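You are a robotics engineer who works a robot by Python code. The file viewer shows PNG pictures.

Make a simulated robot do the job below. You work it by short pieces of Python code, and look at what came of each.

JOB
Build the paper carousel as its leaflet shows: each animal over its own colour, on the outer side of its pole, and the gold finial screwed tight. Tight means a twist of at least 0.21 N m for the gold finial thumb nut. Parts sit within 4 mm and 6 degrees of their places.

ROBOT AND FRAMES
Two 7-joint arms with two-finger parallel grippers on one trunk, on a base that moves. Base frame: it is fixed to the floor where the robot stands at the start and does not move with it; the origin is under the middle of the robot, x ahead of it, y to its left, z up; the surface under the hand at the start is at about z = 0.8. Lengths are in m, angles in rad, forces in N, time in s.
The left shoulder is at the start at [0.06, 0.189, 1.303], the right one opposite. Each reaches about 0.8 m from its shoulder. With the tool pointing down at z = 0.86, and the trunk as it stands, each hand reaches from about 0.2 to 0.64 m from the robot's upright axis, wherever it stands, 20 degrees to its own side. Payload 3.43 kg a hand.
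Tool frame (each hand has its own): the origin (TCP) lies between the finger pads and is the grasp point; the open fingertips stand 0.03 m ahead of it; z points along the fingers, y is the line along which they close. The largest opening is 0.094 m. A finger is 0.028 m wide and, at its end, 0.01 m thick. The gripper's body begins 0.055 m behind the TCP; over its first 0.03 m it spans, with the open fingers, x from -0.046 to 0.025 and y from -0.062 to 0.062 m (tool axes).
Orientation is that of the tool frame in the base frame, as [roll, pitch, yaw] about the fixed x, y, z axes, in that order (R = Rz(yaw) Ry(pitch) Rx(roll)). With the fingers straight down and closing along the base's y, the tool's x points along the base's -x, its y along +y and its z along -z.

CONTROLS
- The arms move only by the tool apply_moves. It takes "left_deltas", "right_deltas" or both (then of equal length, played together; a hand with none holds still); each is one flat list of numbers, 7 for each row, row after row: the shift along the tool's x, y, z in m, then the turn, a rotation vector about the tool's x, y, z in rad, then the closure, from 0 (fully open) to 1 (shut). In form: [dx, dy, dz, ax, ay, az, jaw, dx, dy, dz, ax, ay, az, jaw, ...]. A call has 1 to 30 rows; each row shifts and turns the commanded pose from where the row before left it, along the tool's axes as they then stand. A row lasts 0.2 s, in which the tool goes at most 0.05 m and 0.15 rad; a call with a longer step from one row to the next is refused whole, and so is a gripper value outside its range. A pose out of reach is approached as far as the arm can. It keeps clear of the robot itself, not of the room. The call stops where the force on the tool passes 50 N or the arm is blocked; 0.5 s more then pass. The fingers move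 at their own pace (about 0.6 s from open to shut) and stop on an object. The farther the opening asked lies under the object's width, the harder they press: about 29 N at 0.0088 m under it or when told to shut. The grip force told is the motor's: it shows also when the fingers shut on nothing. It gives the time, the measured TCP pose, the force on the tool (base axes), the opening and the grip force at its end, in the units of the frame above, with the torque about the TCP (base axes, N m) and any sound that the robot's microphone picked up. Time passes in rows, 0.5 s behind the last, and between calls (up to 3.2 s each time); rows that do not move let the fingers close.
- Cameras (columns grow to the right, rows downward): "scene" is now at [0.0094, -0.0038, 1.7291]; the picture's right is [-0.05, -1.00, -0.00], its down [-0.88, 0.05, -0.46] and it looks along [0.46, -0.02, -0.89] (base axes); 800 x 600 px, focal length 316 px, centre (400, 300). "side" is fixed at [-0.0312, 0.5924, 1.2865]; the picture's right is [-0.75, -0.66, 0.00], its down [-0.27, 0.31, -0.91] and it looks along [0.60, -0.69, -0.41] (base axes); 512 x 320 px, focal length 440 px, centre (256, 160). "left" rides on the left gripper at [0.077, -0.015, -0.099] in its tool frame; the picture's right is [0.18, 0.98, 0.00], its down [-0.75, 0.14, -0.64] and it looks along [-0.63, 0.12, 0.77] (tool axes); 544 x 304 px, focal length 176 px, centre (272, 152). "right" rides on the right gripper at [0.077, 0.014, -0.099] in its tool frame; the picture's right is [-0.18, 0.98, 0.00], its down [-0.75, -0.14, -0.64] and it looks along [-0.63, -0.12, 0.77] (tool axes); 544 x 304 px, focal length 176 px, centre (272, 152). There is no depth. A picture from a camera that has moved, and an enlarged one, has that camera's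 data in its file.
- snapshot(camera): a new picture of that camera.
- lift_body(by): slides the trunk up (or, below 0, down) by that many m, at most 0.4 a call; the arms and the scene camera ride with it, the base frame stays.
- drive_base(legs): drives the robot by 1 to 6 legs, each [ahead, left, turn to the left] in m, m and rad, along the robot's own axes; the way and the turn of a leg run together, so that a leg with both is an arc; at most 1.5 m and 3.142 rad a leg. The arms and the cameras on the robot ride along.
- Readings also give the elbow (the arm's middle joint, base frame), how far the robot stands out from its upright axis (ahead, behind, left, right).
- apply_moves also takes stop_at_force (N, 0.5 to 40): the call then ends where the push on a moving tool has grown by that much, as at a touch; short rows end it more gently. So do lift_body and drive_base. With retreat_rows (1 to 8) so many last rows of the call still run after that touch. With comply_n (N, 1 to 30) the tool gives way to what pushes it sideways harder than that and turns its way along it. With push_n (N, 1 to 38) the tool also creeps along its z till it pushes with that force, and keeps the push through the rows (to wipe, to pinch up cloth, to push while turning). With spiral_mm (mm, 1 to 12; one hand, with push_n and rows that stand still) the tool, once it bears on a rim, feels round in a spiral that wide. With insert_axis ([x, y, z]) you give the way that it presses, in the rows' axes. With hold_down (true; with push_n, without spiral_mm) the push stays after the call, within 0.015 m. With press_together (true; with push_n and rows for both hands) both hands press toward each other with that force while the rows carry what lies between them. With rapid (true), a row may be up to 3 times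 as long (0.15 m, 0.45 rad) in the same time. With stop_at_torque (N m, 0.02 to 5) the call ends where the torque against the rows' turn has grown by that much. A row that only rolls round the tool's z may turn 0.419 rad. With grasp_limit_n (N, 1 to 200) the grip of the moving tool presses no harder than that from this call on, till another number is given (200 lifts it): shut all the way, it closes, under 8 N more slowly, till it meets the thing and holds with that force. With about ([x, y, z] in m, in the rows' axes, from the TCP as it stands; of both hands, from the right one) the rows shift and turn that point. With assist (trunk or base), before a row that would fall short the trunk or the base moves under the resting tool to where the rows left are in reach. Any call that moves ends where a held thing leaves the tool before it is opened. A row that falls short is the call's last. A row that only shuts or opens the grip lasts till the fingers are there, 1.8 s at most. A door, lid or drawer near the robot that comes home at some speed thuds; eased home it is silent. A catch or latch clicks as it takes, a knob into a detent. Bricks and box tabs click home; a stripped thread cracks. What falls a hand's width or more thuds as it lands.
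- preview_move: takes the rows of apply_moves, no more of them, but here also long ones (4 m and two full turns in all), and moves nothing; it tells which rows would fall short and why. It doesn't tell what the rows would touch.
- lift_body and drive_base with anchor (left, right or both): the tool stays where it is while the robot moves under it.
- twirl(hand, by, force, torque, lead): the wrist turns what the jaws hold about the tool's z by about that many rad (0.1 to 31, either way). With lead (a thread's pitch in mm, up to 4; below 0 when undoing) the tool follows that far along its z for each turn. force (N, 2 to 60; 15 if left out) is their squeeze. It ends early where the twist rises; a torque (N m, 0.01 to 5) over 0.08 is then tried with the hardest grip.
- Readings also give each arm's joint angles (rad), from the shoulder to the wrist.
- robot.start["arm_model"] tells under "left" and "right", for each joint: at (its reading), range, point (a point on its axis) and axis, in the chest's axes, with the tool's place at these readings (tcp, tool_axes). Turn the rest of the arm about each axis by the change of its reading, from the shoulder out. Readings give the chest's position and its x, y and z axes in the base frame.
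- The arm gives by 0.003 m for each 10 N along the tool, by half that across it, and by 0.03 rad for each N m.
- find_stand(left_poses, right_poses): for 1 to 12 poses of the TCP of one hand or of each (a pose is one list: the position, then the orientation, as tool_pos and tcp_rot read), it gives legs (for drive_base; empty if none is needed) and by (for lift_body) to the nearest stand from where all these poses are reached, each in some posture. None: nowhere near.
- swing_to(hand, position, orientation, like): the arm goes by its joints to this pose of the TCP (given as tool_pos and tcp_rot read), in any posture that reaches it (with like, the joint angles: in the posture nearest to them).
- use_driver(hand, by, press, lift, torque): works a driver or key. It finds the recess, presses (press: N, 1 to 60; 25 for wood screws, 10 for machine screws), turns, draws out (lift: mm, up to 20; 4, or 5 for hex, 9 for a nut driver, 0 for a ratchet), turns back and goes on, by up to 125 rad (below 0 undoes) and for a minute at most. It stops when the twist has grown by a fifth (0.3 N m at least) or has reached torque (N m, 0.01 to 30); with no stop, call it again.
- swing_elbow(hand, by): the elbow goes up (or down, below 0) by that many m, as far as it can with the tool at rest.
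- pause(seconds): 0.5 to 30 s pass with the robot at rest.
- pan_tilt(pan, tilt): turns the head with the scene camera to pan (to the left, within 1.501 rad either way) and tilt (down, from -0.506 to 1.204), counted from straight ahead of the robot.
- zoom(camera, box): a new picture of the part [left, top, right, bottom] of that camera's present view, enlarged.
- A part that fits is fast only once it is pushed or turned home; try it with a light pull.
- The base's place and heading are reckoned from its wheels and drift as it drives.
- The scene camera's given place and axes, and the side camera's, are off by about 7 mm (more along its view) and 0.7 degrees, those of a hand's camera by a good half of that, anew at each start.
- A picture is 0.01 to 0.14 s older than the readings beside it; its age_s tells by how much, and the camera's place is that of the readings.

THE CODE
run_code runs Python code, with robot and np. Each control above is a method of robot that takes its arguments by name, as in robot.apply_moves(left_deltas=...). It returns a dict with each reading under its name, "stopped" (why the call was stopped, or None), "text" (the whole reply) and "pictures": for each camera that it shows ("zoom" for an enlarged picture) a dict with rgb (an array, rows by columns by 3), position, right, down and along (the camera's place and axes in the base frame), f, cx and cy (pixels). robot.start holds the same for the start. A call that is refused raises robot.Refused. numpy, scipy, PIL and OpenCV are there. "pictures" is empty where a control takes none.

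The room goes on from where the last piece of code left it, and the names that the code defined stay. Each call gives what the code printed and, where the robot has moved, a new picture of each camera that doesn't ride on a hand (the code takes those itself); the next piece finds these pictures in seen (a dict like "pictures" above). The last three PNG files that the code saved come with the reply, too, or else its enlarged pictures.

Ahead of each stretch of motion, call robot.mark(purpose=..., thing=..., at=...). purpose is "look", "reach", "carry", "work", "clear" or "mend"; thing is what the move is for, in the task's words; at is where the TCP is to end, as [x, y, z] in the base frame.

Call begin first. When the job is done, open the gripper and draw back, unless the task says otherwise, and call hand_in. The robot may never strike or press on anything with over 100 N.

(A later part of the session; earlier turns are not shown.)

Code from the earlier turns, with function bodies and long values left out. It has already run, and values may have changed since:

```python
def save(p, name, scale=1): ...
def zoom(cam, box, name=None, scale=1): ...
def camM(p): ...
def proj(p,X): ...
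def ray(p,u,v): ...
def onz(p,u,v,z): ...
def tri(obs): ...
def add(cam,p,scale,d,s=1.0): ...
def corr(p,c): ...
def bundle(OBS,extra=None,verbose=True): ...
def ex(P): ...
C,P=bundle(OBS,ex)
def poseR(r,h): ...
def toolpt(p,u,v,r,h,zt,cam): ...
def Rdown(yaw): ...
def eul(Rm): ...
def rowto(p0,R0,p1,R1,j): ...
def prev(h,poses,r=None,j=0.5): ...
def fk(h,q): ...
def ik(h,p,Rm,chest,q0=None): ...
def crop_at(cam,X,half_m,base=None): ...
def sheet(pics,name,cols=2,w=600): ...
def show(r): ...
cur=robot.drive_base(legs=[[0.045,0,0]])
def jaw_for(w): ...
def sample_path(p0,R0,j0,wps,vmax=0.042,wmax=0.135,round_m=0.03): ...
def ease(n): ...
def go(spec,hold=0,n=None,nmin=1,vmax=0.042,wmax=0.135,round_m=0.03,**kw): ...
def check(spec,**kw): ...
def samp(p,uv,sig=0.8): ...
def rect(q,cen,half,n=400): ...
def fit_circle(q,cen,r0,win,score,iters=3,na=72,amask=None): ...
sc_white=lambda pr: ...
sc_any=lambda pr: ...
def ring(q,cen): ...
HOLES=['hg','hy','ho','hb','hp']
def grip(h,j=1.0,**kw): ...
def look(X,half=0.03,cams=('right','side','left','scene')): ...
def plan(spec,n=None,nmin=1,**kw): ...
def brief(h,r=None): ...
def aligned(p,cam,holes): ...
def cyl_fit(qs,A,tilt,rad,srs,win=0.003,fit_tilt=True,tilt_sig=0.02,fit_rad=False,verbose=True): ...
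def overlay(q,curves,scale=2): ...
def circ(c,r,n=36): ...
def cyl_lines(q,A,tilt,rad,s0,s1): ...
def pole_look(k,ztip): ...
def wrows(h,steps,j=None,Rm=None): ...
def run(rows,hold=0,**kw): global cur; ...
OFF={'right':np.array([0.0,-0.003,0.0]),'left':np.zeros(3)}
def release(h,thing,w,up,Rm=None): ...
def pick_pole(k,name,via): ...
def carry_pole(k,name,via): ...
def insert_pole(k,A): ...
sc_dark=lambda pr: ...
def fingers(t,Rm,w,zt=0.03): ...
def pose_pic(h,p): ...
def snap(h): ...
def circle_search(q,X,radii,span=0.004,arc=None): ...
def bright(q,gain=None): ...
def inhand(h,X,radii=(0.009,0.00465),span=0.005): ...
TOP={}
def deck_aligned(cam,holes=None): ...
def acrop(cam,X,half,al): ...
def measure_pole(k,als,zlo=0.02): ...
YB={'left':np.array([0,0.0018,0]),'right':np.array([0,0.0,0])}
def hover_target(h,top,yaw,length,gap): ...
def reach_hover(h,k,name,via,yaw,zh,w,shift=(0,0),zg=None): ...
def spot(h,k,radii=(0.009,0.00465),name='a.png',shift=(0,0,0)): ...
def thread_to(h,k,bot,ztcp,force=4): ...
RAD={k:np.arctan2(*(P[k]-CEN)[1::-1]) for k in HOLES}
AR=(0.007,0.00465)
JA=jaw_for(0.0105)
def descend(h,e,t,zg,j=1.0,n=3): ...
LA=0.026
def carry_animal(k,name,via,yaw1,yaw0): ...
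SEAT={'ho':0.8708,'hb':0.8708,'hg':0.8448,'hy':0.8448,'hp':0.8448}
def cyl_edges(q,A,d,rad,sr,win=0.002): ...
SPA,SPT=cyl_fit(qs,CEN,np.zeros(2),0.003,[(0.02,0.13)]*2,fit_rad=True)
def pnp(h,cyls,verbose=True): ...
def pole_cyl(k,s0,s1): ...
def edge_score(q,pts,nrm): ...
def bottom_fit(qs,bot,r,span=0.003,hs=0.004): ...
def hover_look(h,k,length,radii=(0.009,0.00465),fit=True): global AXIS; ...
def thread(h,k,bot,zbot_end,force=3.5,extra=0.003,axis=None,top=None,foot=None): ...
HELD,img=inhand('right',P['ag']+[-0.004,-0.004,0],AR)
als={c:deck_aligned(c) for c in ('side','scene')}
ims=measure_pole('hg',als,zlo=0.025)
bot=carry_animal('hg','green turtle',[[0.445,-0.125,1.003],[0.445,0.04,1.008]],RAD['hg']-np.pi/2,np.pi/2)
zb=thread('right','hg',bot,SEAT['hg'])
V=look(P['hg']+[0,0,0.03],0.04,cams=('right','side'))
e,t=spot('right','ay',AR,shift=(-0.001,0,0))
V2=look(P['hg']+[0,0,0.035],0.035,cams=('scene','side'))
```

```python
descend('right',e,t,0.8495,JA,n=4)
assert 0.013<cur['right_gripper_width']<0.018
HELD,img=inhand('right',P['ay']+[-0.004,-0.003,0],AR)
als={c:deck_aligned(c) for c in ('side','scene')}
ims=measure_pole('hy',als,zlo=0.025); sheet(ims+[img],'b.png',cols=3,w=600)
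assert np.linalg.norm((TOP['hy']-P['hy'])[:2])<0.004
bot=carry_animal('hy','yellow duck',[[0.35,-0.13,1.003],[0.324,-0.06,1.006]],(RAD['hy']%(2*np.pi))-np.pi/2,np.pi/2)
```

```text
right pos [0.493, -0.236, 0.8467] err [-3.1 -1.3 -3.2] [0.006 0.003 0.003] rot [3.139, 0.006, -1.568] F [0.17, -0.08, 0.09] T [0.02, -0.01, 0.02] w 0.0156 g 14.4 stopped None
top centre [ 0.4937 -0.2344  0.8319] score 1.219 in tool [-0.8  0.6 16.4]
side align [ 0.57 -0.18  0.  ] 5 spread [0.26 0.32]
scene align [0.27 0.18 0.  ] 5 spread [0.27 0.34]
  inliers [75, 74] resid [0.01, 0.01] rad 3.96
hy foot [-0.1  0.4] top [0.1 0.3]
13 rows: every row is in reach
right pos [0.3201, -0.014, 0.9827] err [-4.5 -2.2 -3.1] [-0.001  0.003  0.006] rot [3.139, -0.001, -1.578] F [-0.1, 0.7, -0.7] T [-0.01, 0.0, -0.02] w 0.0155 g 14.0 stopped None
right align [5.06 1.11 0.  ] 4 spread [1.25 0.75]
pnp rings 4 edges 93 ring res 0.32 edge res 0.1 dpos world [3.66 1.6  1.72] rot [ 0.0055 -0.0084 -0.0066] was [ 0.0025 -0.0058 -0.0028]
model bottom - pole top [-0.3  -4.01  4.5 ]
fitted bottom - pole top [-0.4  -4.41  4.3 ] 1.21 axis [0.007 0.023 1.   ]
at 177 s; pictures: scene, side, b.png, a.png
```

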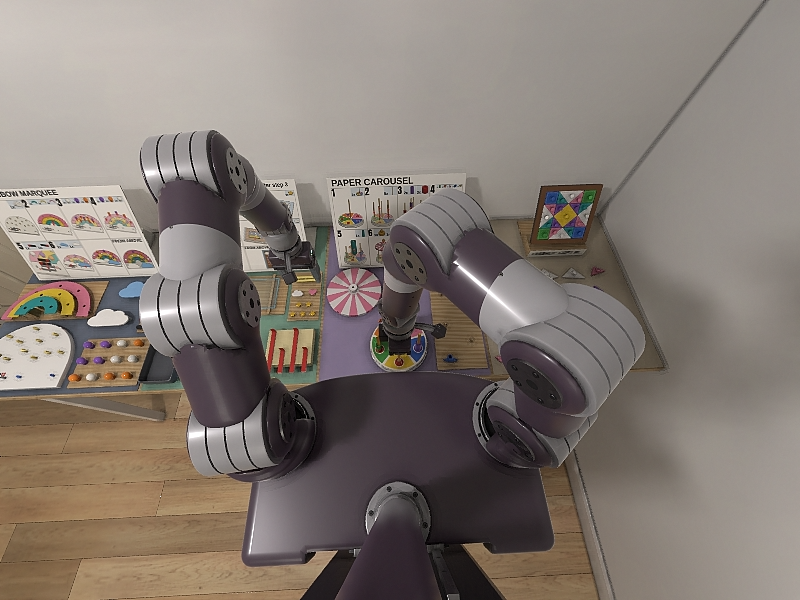

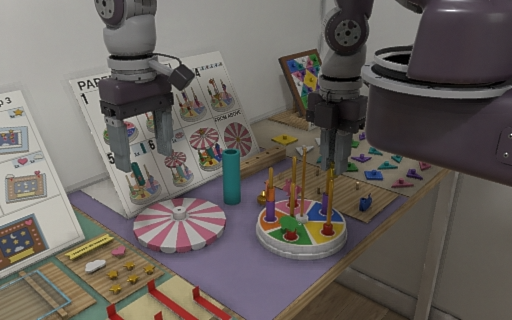

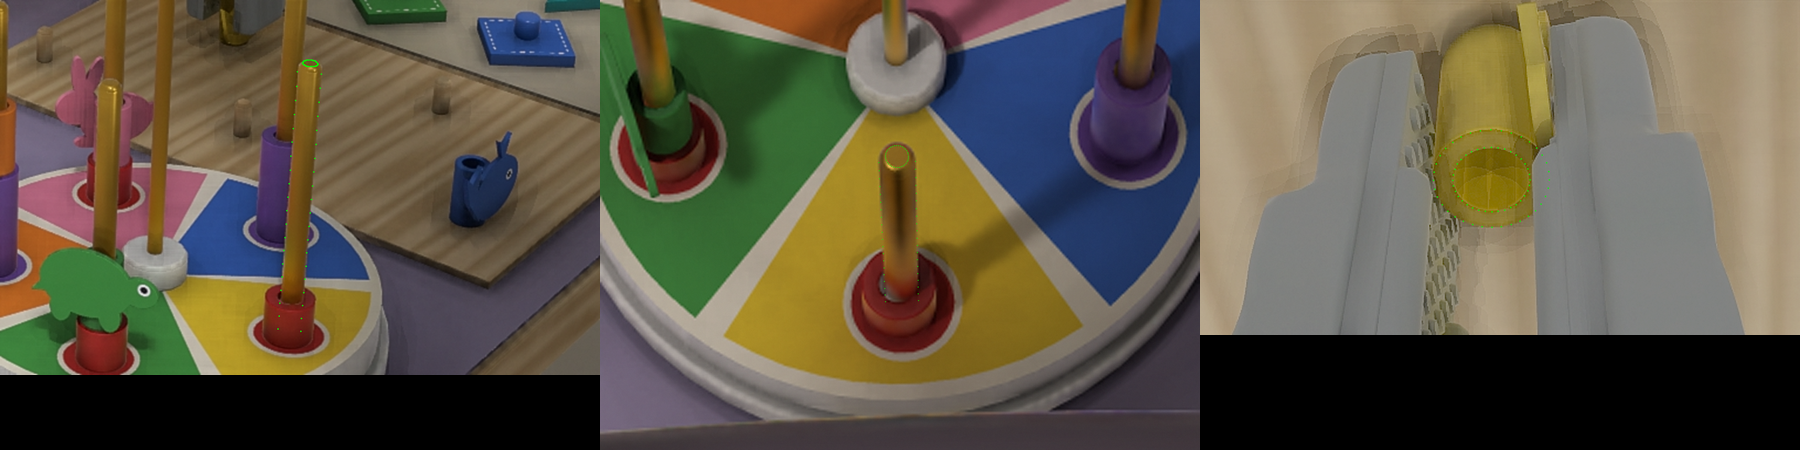

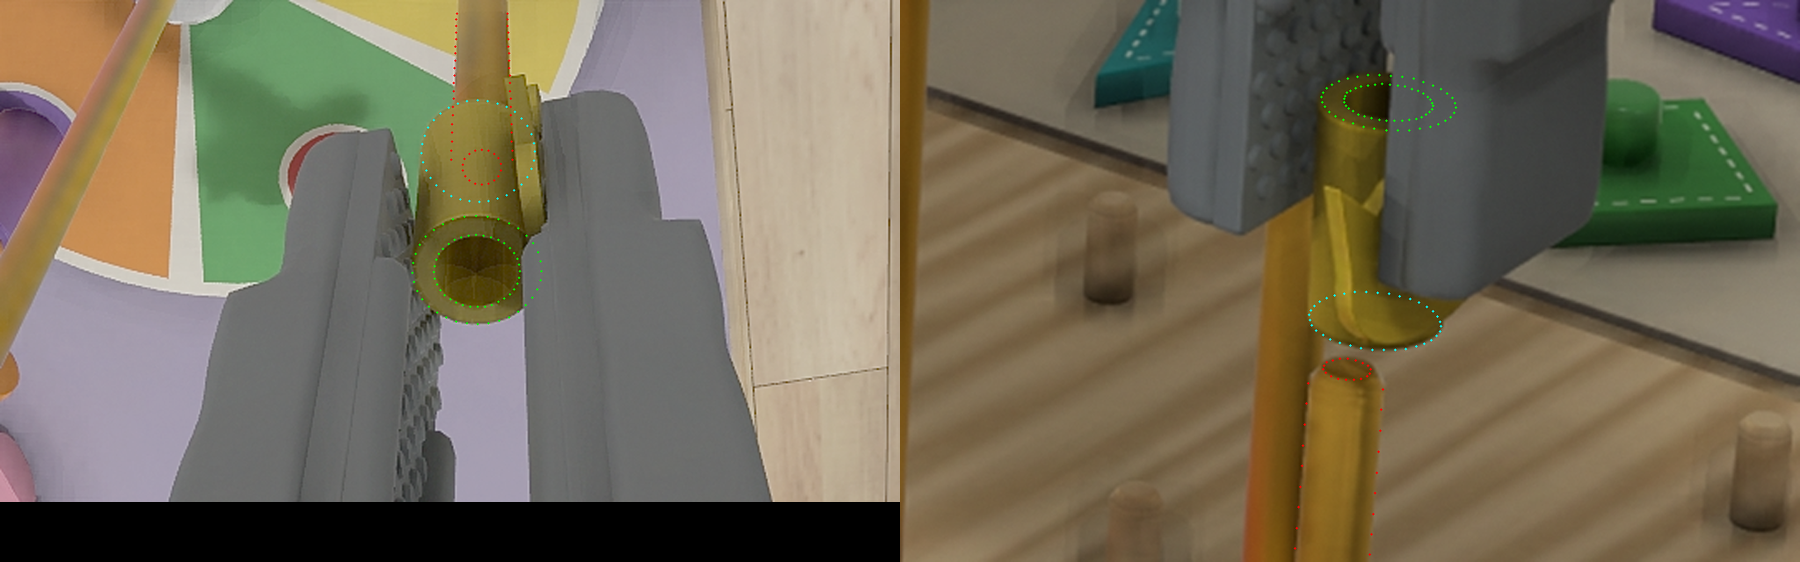

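```python
d=(TOP['hy']-bot)[:2]
run({'right':wrows('right',[[d[0]*0.6,d[1]*0.55,0],[d[0]*0.4,d[1]*0.35,0]])}); brief('right')
bot=hover_look('right','hy',LA,AR)
```

```text
right pos [0.3207, -0.0095, 0.9829] err [-4.3 -1.6 -2.9] [-0.001  0.003  0.006] rot [3.139, -0.001, -1.578] F [0.7, 0.2, -0.6] T [-0.03, 0.01, -0.02] w 0.0155 g 13.9 stopped None
right align [ 5.38 -1.43  0.  ] 3 spread [0.74 0.17]
pnp rings 4 edges 91 ring res 0.32 edge res 0.09 dpos world [ 4.82 -0.36  0.91] rot [ 0.0065 -0.0086 -0.005 ] was [ 0.0025 -0.0058 -0.0028]
model bottom - pole top [0.51 0.82 4.37]
fitted bottom - pole top [0.31 0.32 4.07] 1.15 axis [0.01  0.028 1.   ]
at 178 s; pictures: scene, side, a.png
```

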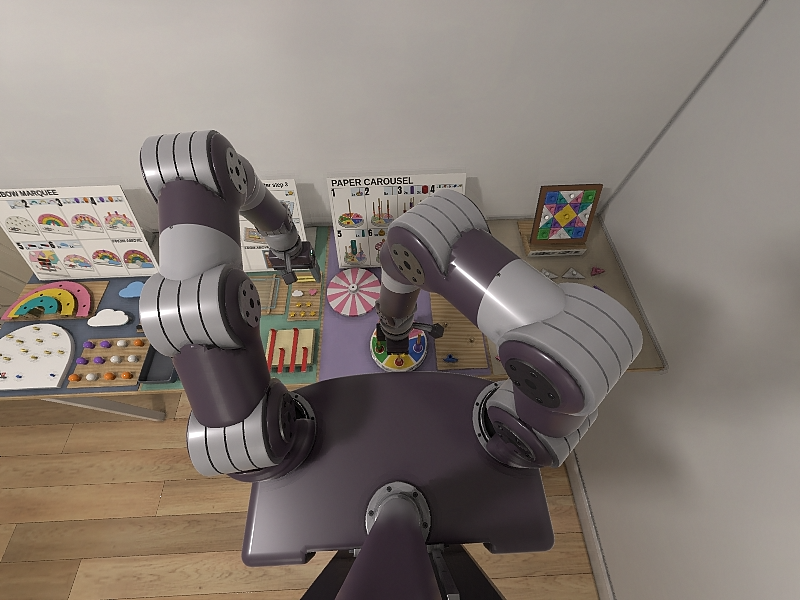

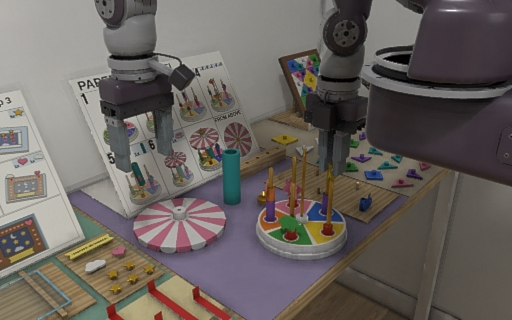

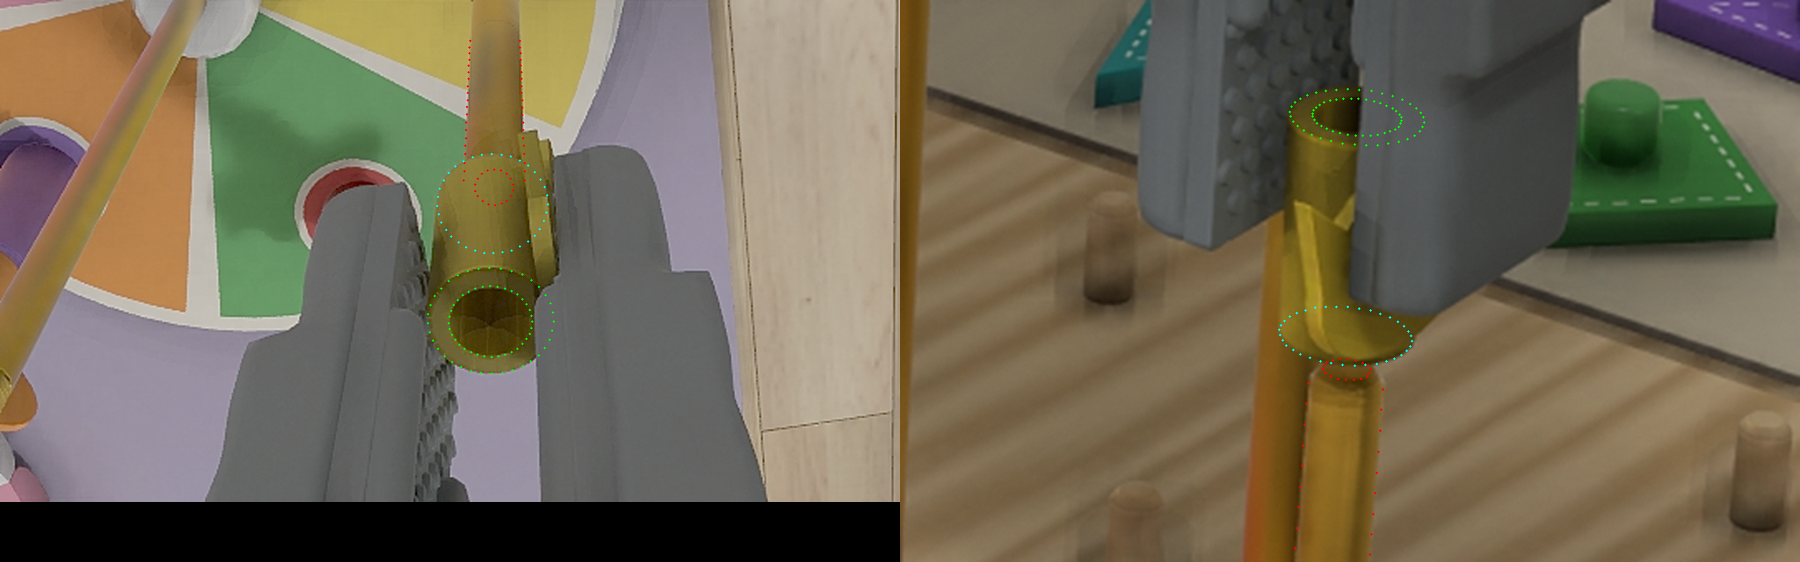

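```python
zb=thread('right','hy',bot,SEAT['hy'],axis=np.r_[AXIS[:2]*0.5,1],extra=0.004)
assert abs(zb-SEAT['hy'])<0.0025
V=look(P['hy']+[0,0,0.03],0.04,cams=('right','side'))
release('right','yellow duck',0.040,[0,0,0.098])
reach_hover('right','ab','blue whale',[[0.325,-0.12,0.992]],np.pi/2,0.89,0.040,shift=(-0.001,0),zg=0.849)
e,t=spot('right','ab',AR,shift=(-0.001,0,0))
V2=look(P['hy']+[0,0,0.035],0.035,cams=('scene','side')); sheet(list(V.values())+list(V2.values()),'b.png',w=700,cols=2)
```

```text
right pos [0.3211, -0.0109, 0.886] err [-3.3 -1.8  0. ] [-0.     0.002  0.007] rot [-3.139, 0.014, -1.577] F [-0.1, -0.3, 1.6] T [0.01, 0.01, -0.02] w 0.0155 g 14.2 stopped stopped in row 15 (right hand): the force on the tool changed by as much as was asked; the commanded pose now lies on the row's line, as far along as the tool got
   + stopped in row 15 (right hand) : the force on the tool changed by as much as was asked; the commanded pose now lies on the row's line, as far along as the tool got
part bottom now at 0.8439 aim 0.8448
right pos [0.3212, -0.0109, 0.9853] err [-3.2 -1.8  1.3] [0.002 0.    0.007] rot [-3.137, 0.016, -1.577] F [0.1, -0.1, 1.0] T [-0.02, 0.02, -0.03] w 0.0403 g 0.0 stopped None
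right pos [0.3295, -0.1649, 0.8891] err [-2.7 -4.5 -0.9] [0.003 0.001 0.003] rot [3.141, 0.003, -1.568] F [-0.7, -0.7, -0.3] T [-0.03, -0.03, 0.0] w 0.0403 g 0.1 stopped None
seen [ 0.3282 -0.1598  0.8319] 1.36 tcp [ 0.329  -0.1635  0.8916] to go mm [-0.1  3.7]
at 187 s; pictures: scene, side, a.png, b.png
```

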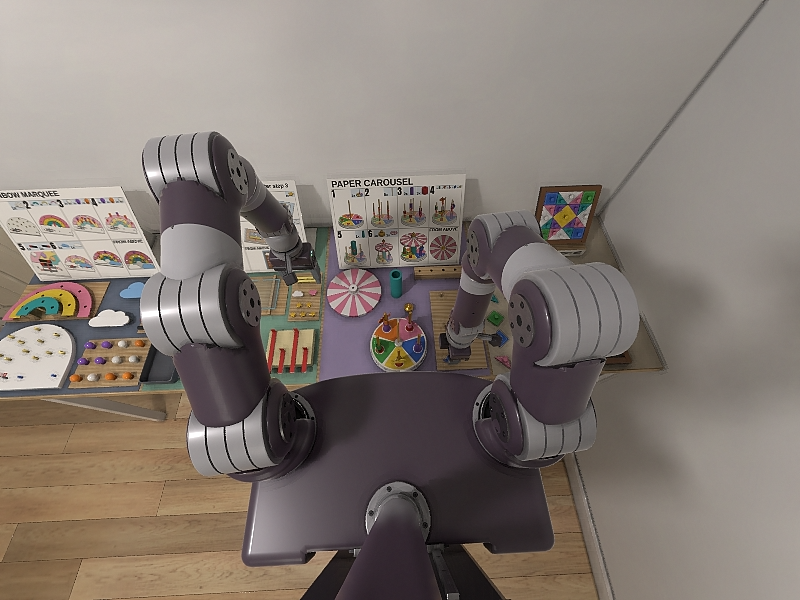

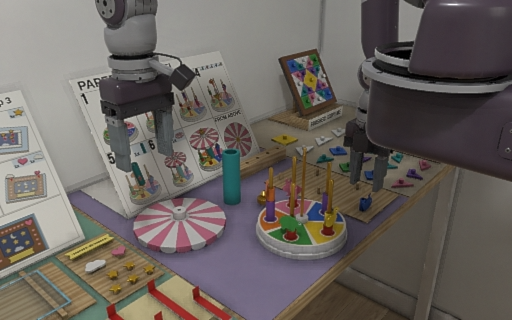

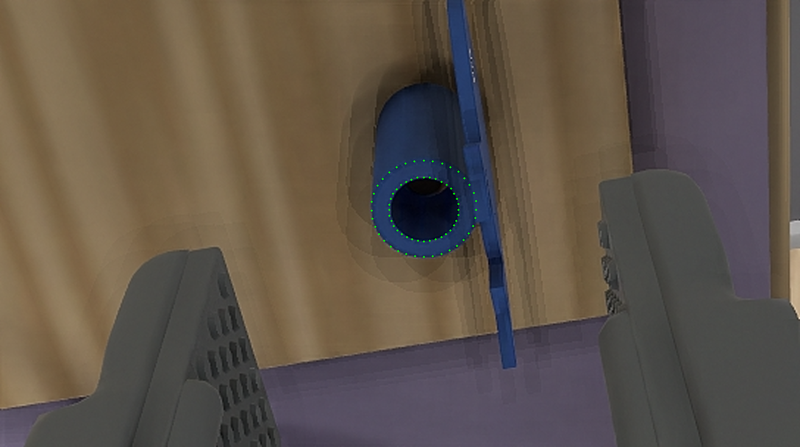

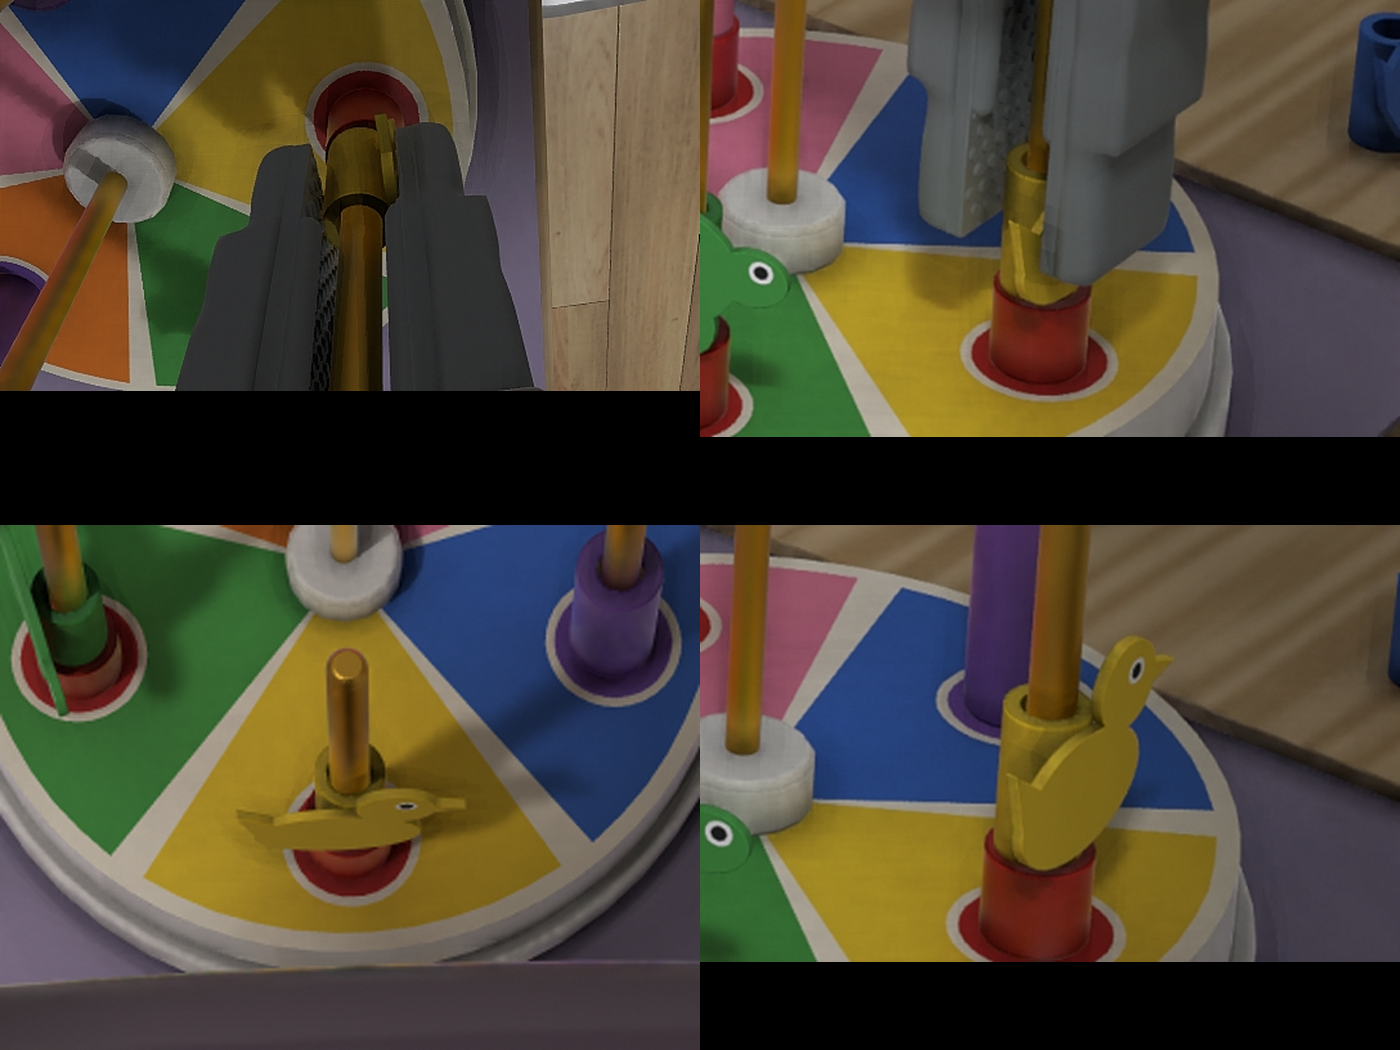

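```python
descend('right',e,t,0.8505,JA,n=4)
assert 0.013<cur['right_gripper_width']<0.018
HELD,img=inhand('right',P['ab']+[-0.0035,-0.002,0],AR)
als={c:deck_aligned(c) for c in ('side','scene')}
ims=measure_pole('hb',als,zlo=0.05); sheet(ims+[img],'b.png',cols=3,w=600)
assert np.linalg.norm((TOP['hb']-P['hb'])[:2])<0.009
OFF['right']=np.array([0.0015,-0.001,0])
bot=carry_animal('hb','blue whale',[[0.34,-0.13,1.0]],(RAD['hb']%(2*np.pi))-np.pi/2,np.pi/2)
```

```text
right pos [0.3298, -0.1595, 0.8481] err [-2.3 -2.8 -0.8] [0.005 0.004 0.004] rot [3.138, 0.005, -1.567] F [0.15, -0.41, -0.1] T [0.01, 0.0, -0.03] w 0.0155 g 14.3 stopped None
top centre [ 0.3293 -0.161   0.8319] score 1.267 in tool [ 0.7  0.7 17.2]
side align [ 0.6  -0.23  0.  ] 4 spread [0.19 0.32]
scene align [0.21 0.13 0.  ] 5 spread [0.27 0.33]
  inliers [52, 80] resid [0.01, -0.01] rad 3.92
hb foot [0.5 0.1] top [1.  0.1]
12 rows: every row is in reach
right pos [0.3637, -0.0712, 0.9879] err [-2.5 -2.8  1.3] [0.003 0.    0.006] rot [-3.139, 0.001, -0.326] F [1.1, -0.3, -0.5] T [-0.01, 0.01, 0.03] w 0.0155 g 14.8 stopped None
right align [5.32 3.58 0.  ] 5 spread [0.53 0.56]
pnp rings 5 edges 97 ring res 0.21 edge res 0.07 dpos world [5.12 2.03 0.82] rot [ 0.0013 -0.0101 -0.0041] was [ 0.0025 -0.0058 -0.0028]
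model bottom - pole top [ 4.56 -1.65  9.  ]
fitted bottom - pole top [ 4.36 -1.85  7.5 ] 1.22 axis [-0.026  0.021  1.   ]
at 192 s; pictures: scene, side, b.png, a.png
```

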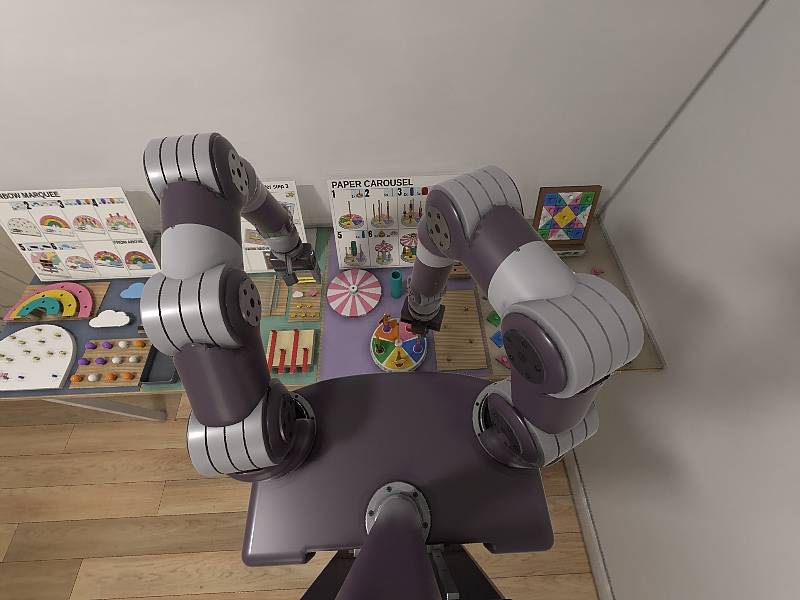

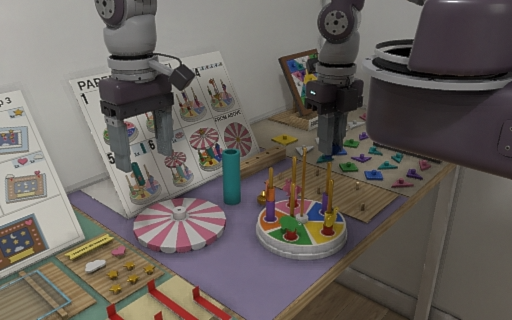

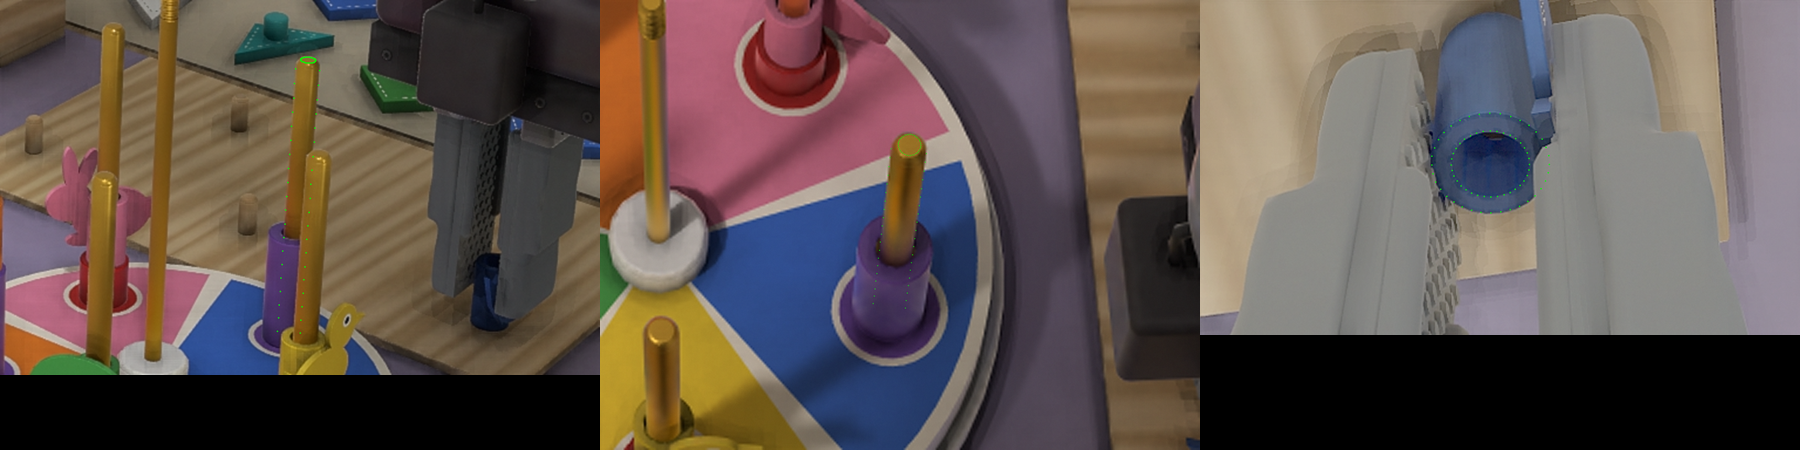

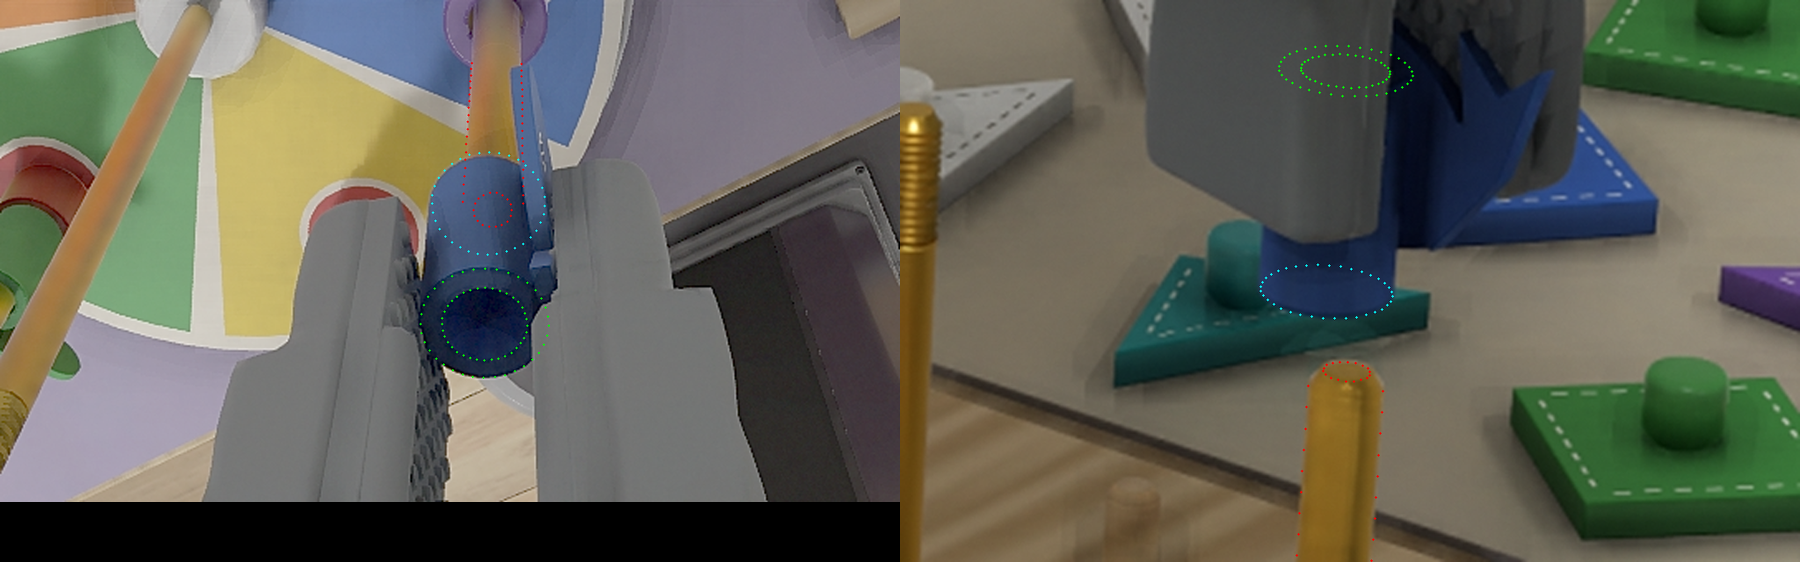

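```python
d=(TOP['hb']-bot)[:2]
run({'right':wrows('right',[[d[0]*0.55,d[1]*0.55,-0.0015],[d[0]*0.35,d[1]*0.35,-0.0015]])}); brief('right')
bot=hover_look('right','hb',LA,AR)
```

```text
right pos [0.3594, -0.069, 0.9858] err [-2.9 -2.3  2.2] [0.002 0.    0.006] rot [-3.14, 0.001, -0.326] F [-0.2, 0.8, -0.6] T [0.03, 0.0, 0.02] w 0.0155 g 14.7 stopped None
right align [3.98 4.81 0.  ] 5 spread [0.68 0.72]
pnp rings 5 edges 98 ring res 0.17 edge res 0.09 dpos world [3.8  3.21 1.21] rot [ 0.0025 -0.0092 -0.0066] was [ 0.0025 -0.0058 -0.0028]
model bottom - pole top [0.62 0.43 5.95]
fitted bottom - pole top [0.42 0.33 4.45] 1.31 axis [-0.026  0.02   1.   ]
at 193 s; pictures: scene, side, a.png
```

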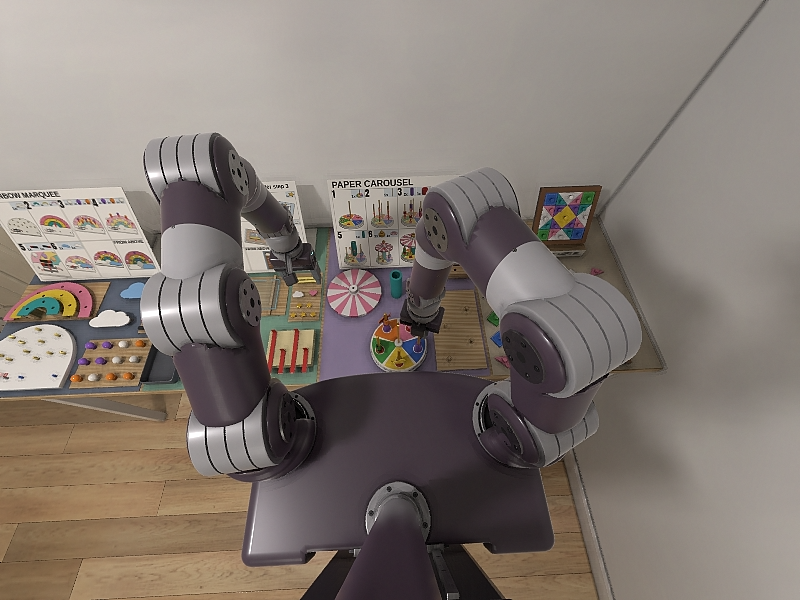

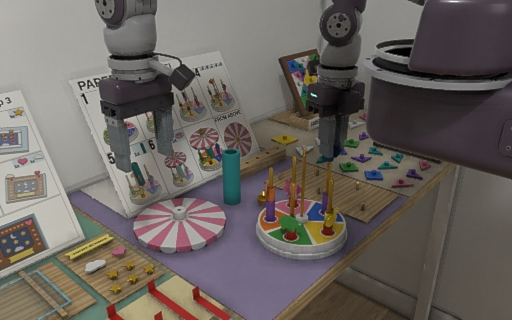

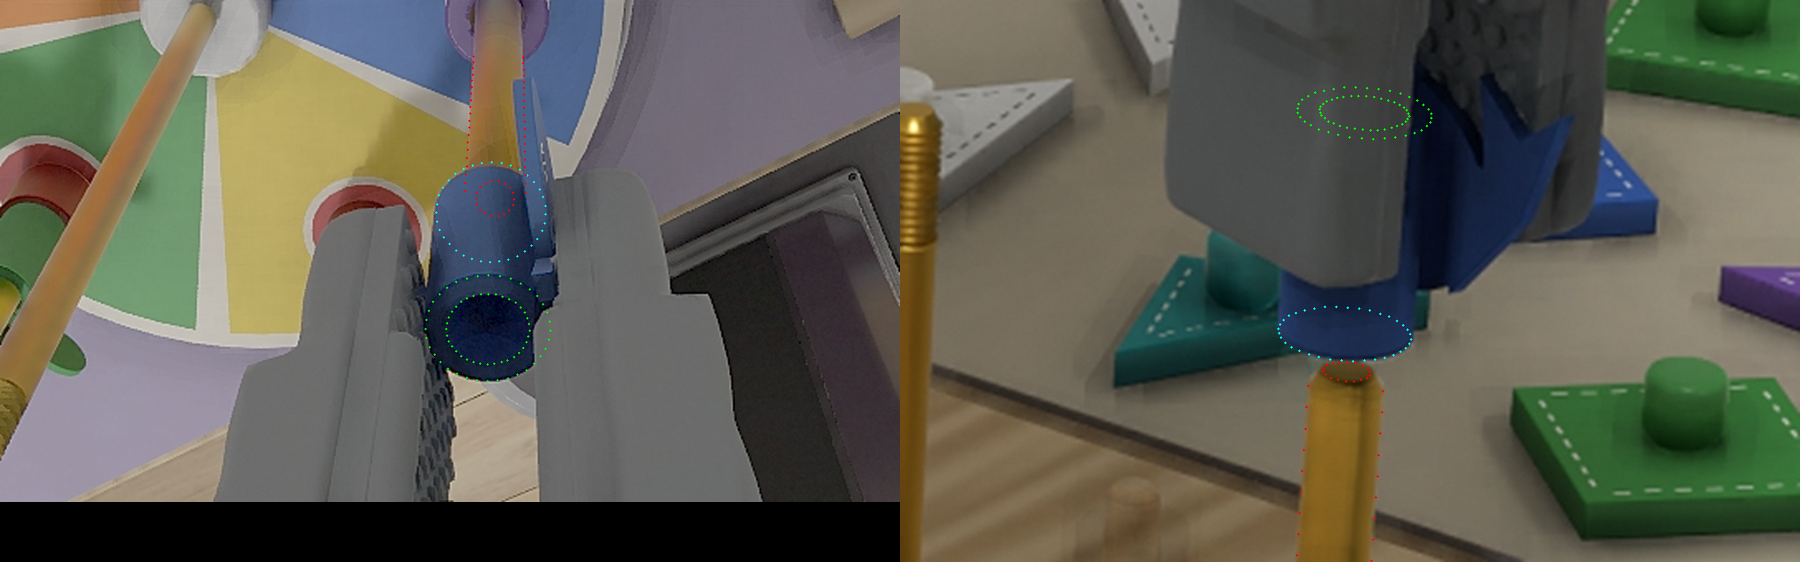

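```python
zb=thread('right','hb',bot,SEAT['hb'],axis=np.r_[AXIS[:2]*0.4,1],extra=0.004)
assert abs(zb-SEAT['hb'])<0.0025
release('right','blue whale',0.040,[0,0,0.09])
b,c=pnp('right',[(SPA,np.r_[SPT,1],0.00285,(0.03,0.13))])
save(b,'b.png',2)
CH={k:corr(crop_at('right',np.r_[P[k][:2],SEAT[k]+0.015],0.035,b),c) for k in HOLES}
sheet(list(CH.values()),'a.png',cols=2,w=800)
save(crop_at('side',np.array([0.383,-0.01,0.88]),0.09),'c.png',2)
```

```text
right pos [0.3579, -0.0705, 0.9137] err [-3.4 -3.   0. ] [ 0.003 -0.     0.007] rot [-3.135, 0.013, -0.325] F [0.3, 0.6, 0.3] T [-0.01, -0.02, 0.0] w 0.0155 g 15.3 stopped stopped in row 13 (right hand): the force on the tool changed by as much as was asked; the commanded pose now lies on the row's line, as far along as the tool got
   + stopped in row 13 (right hand) : the force on the tool changed by as much as was asked; the commanded pose now lies on the row's line, as far along as the tool got
part bottom now at 0.8702 aim 0.8708
  !! CMD resync right [-5.4 -3.4 -1.8]
right pos [0.3559, -0.0709, 1.0019] err [0. 0. 0.] [0. 0. 0.] rot [-3.137, 0.012, -0.326] F [-0.5, 0.3, 0.0] T [-0.04, 0.0, 0.02] w 0.0406 g 0.1 stopped None
right align [5.22 4.47 0.  ] 5 spread [0.75 1.02]
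pnp rings 5 edges 44 ring res 0.25 edge res 0.13 dpos world [3.8  3.72 2.42] rot [ 0.0079 -0.0081 -0.0059] was [ 0.0025 -0.0058 -0.0028]
at 199 s; pictures: scene, side, b.png, a.png, c.png
```

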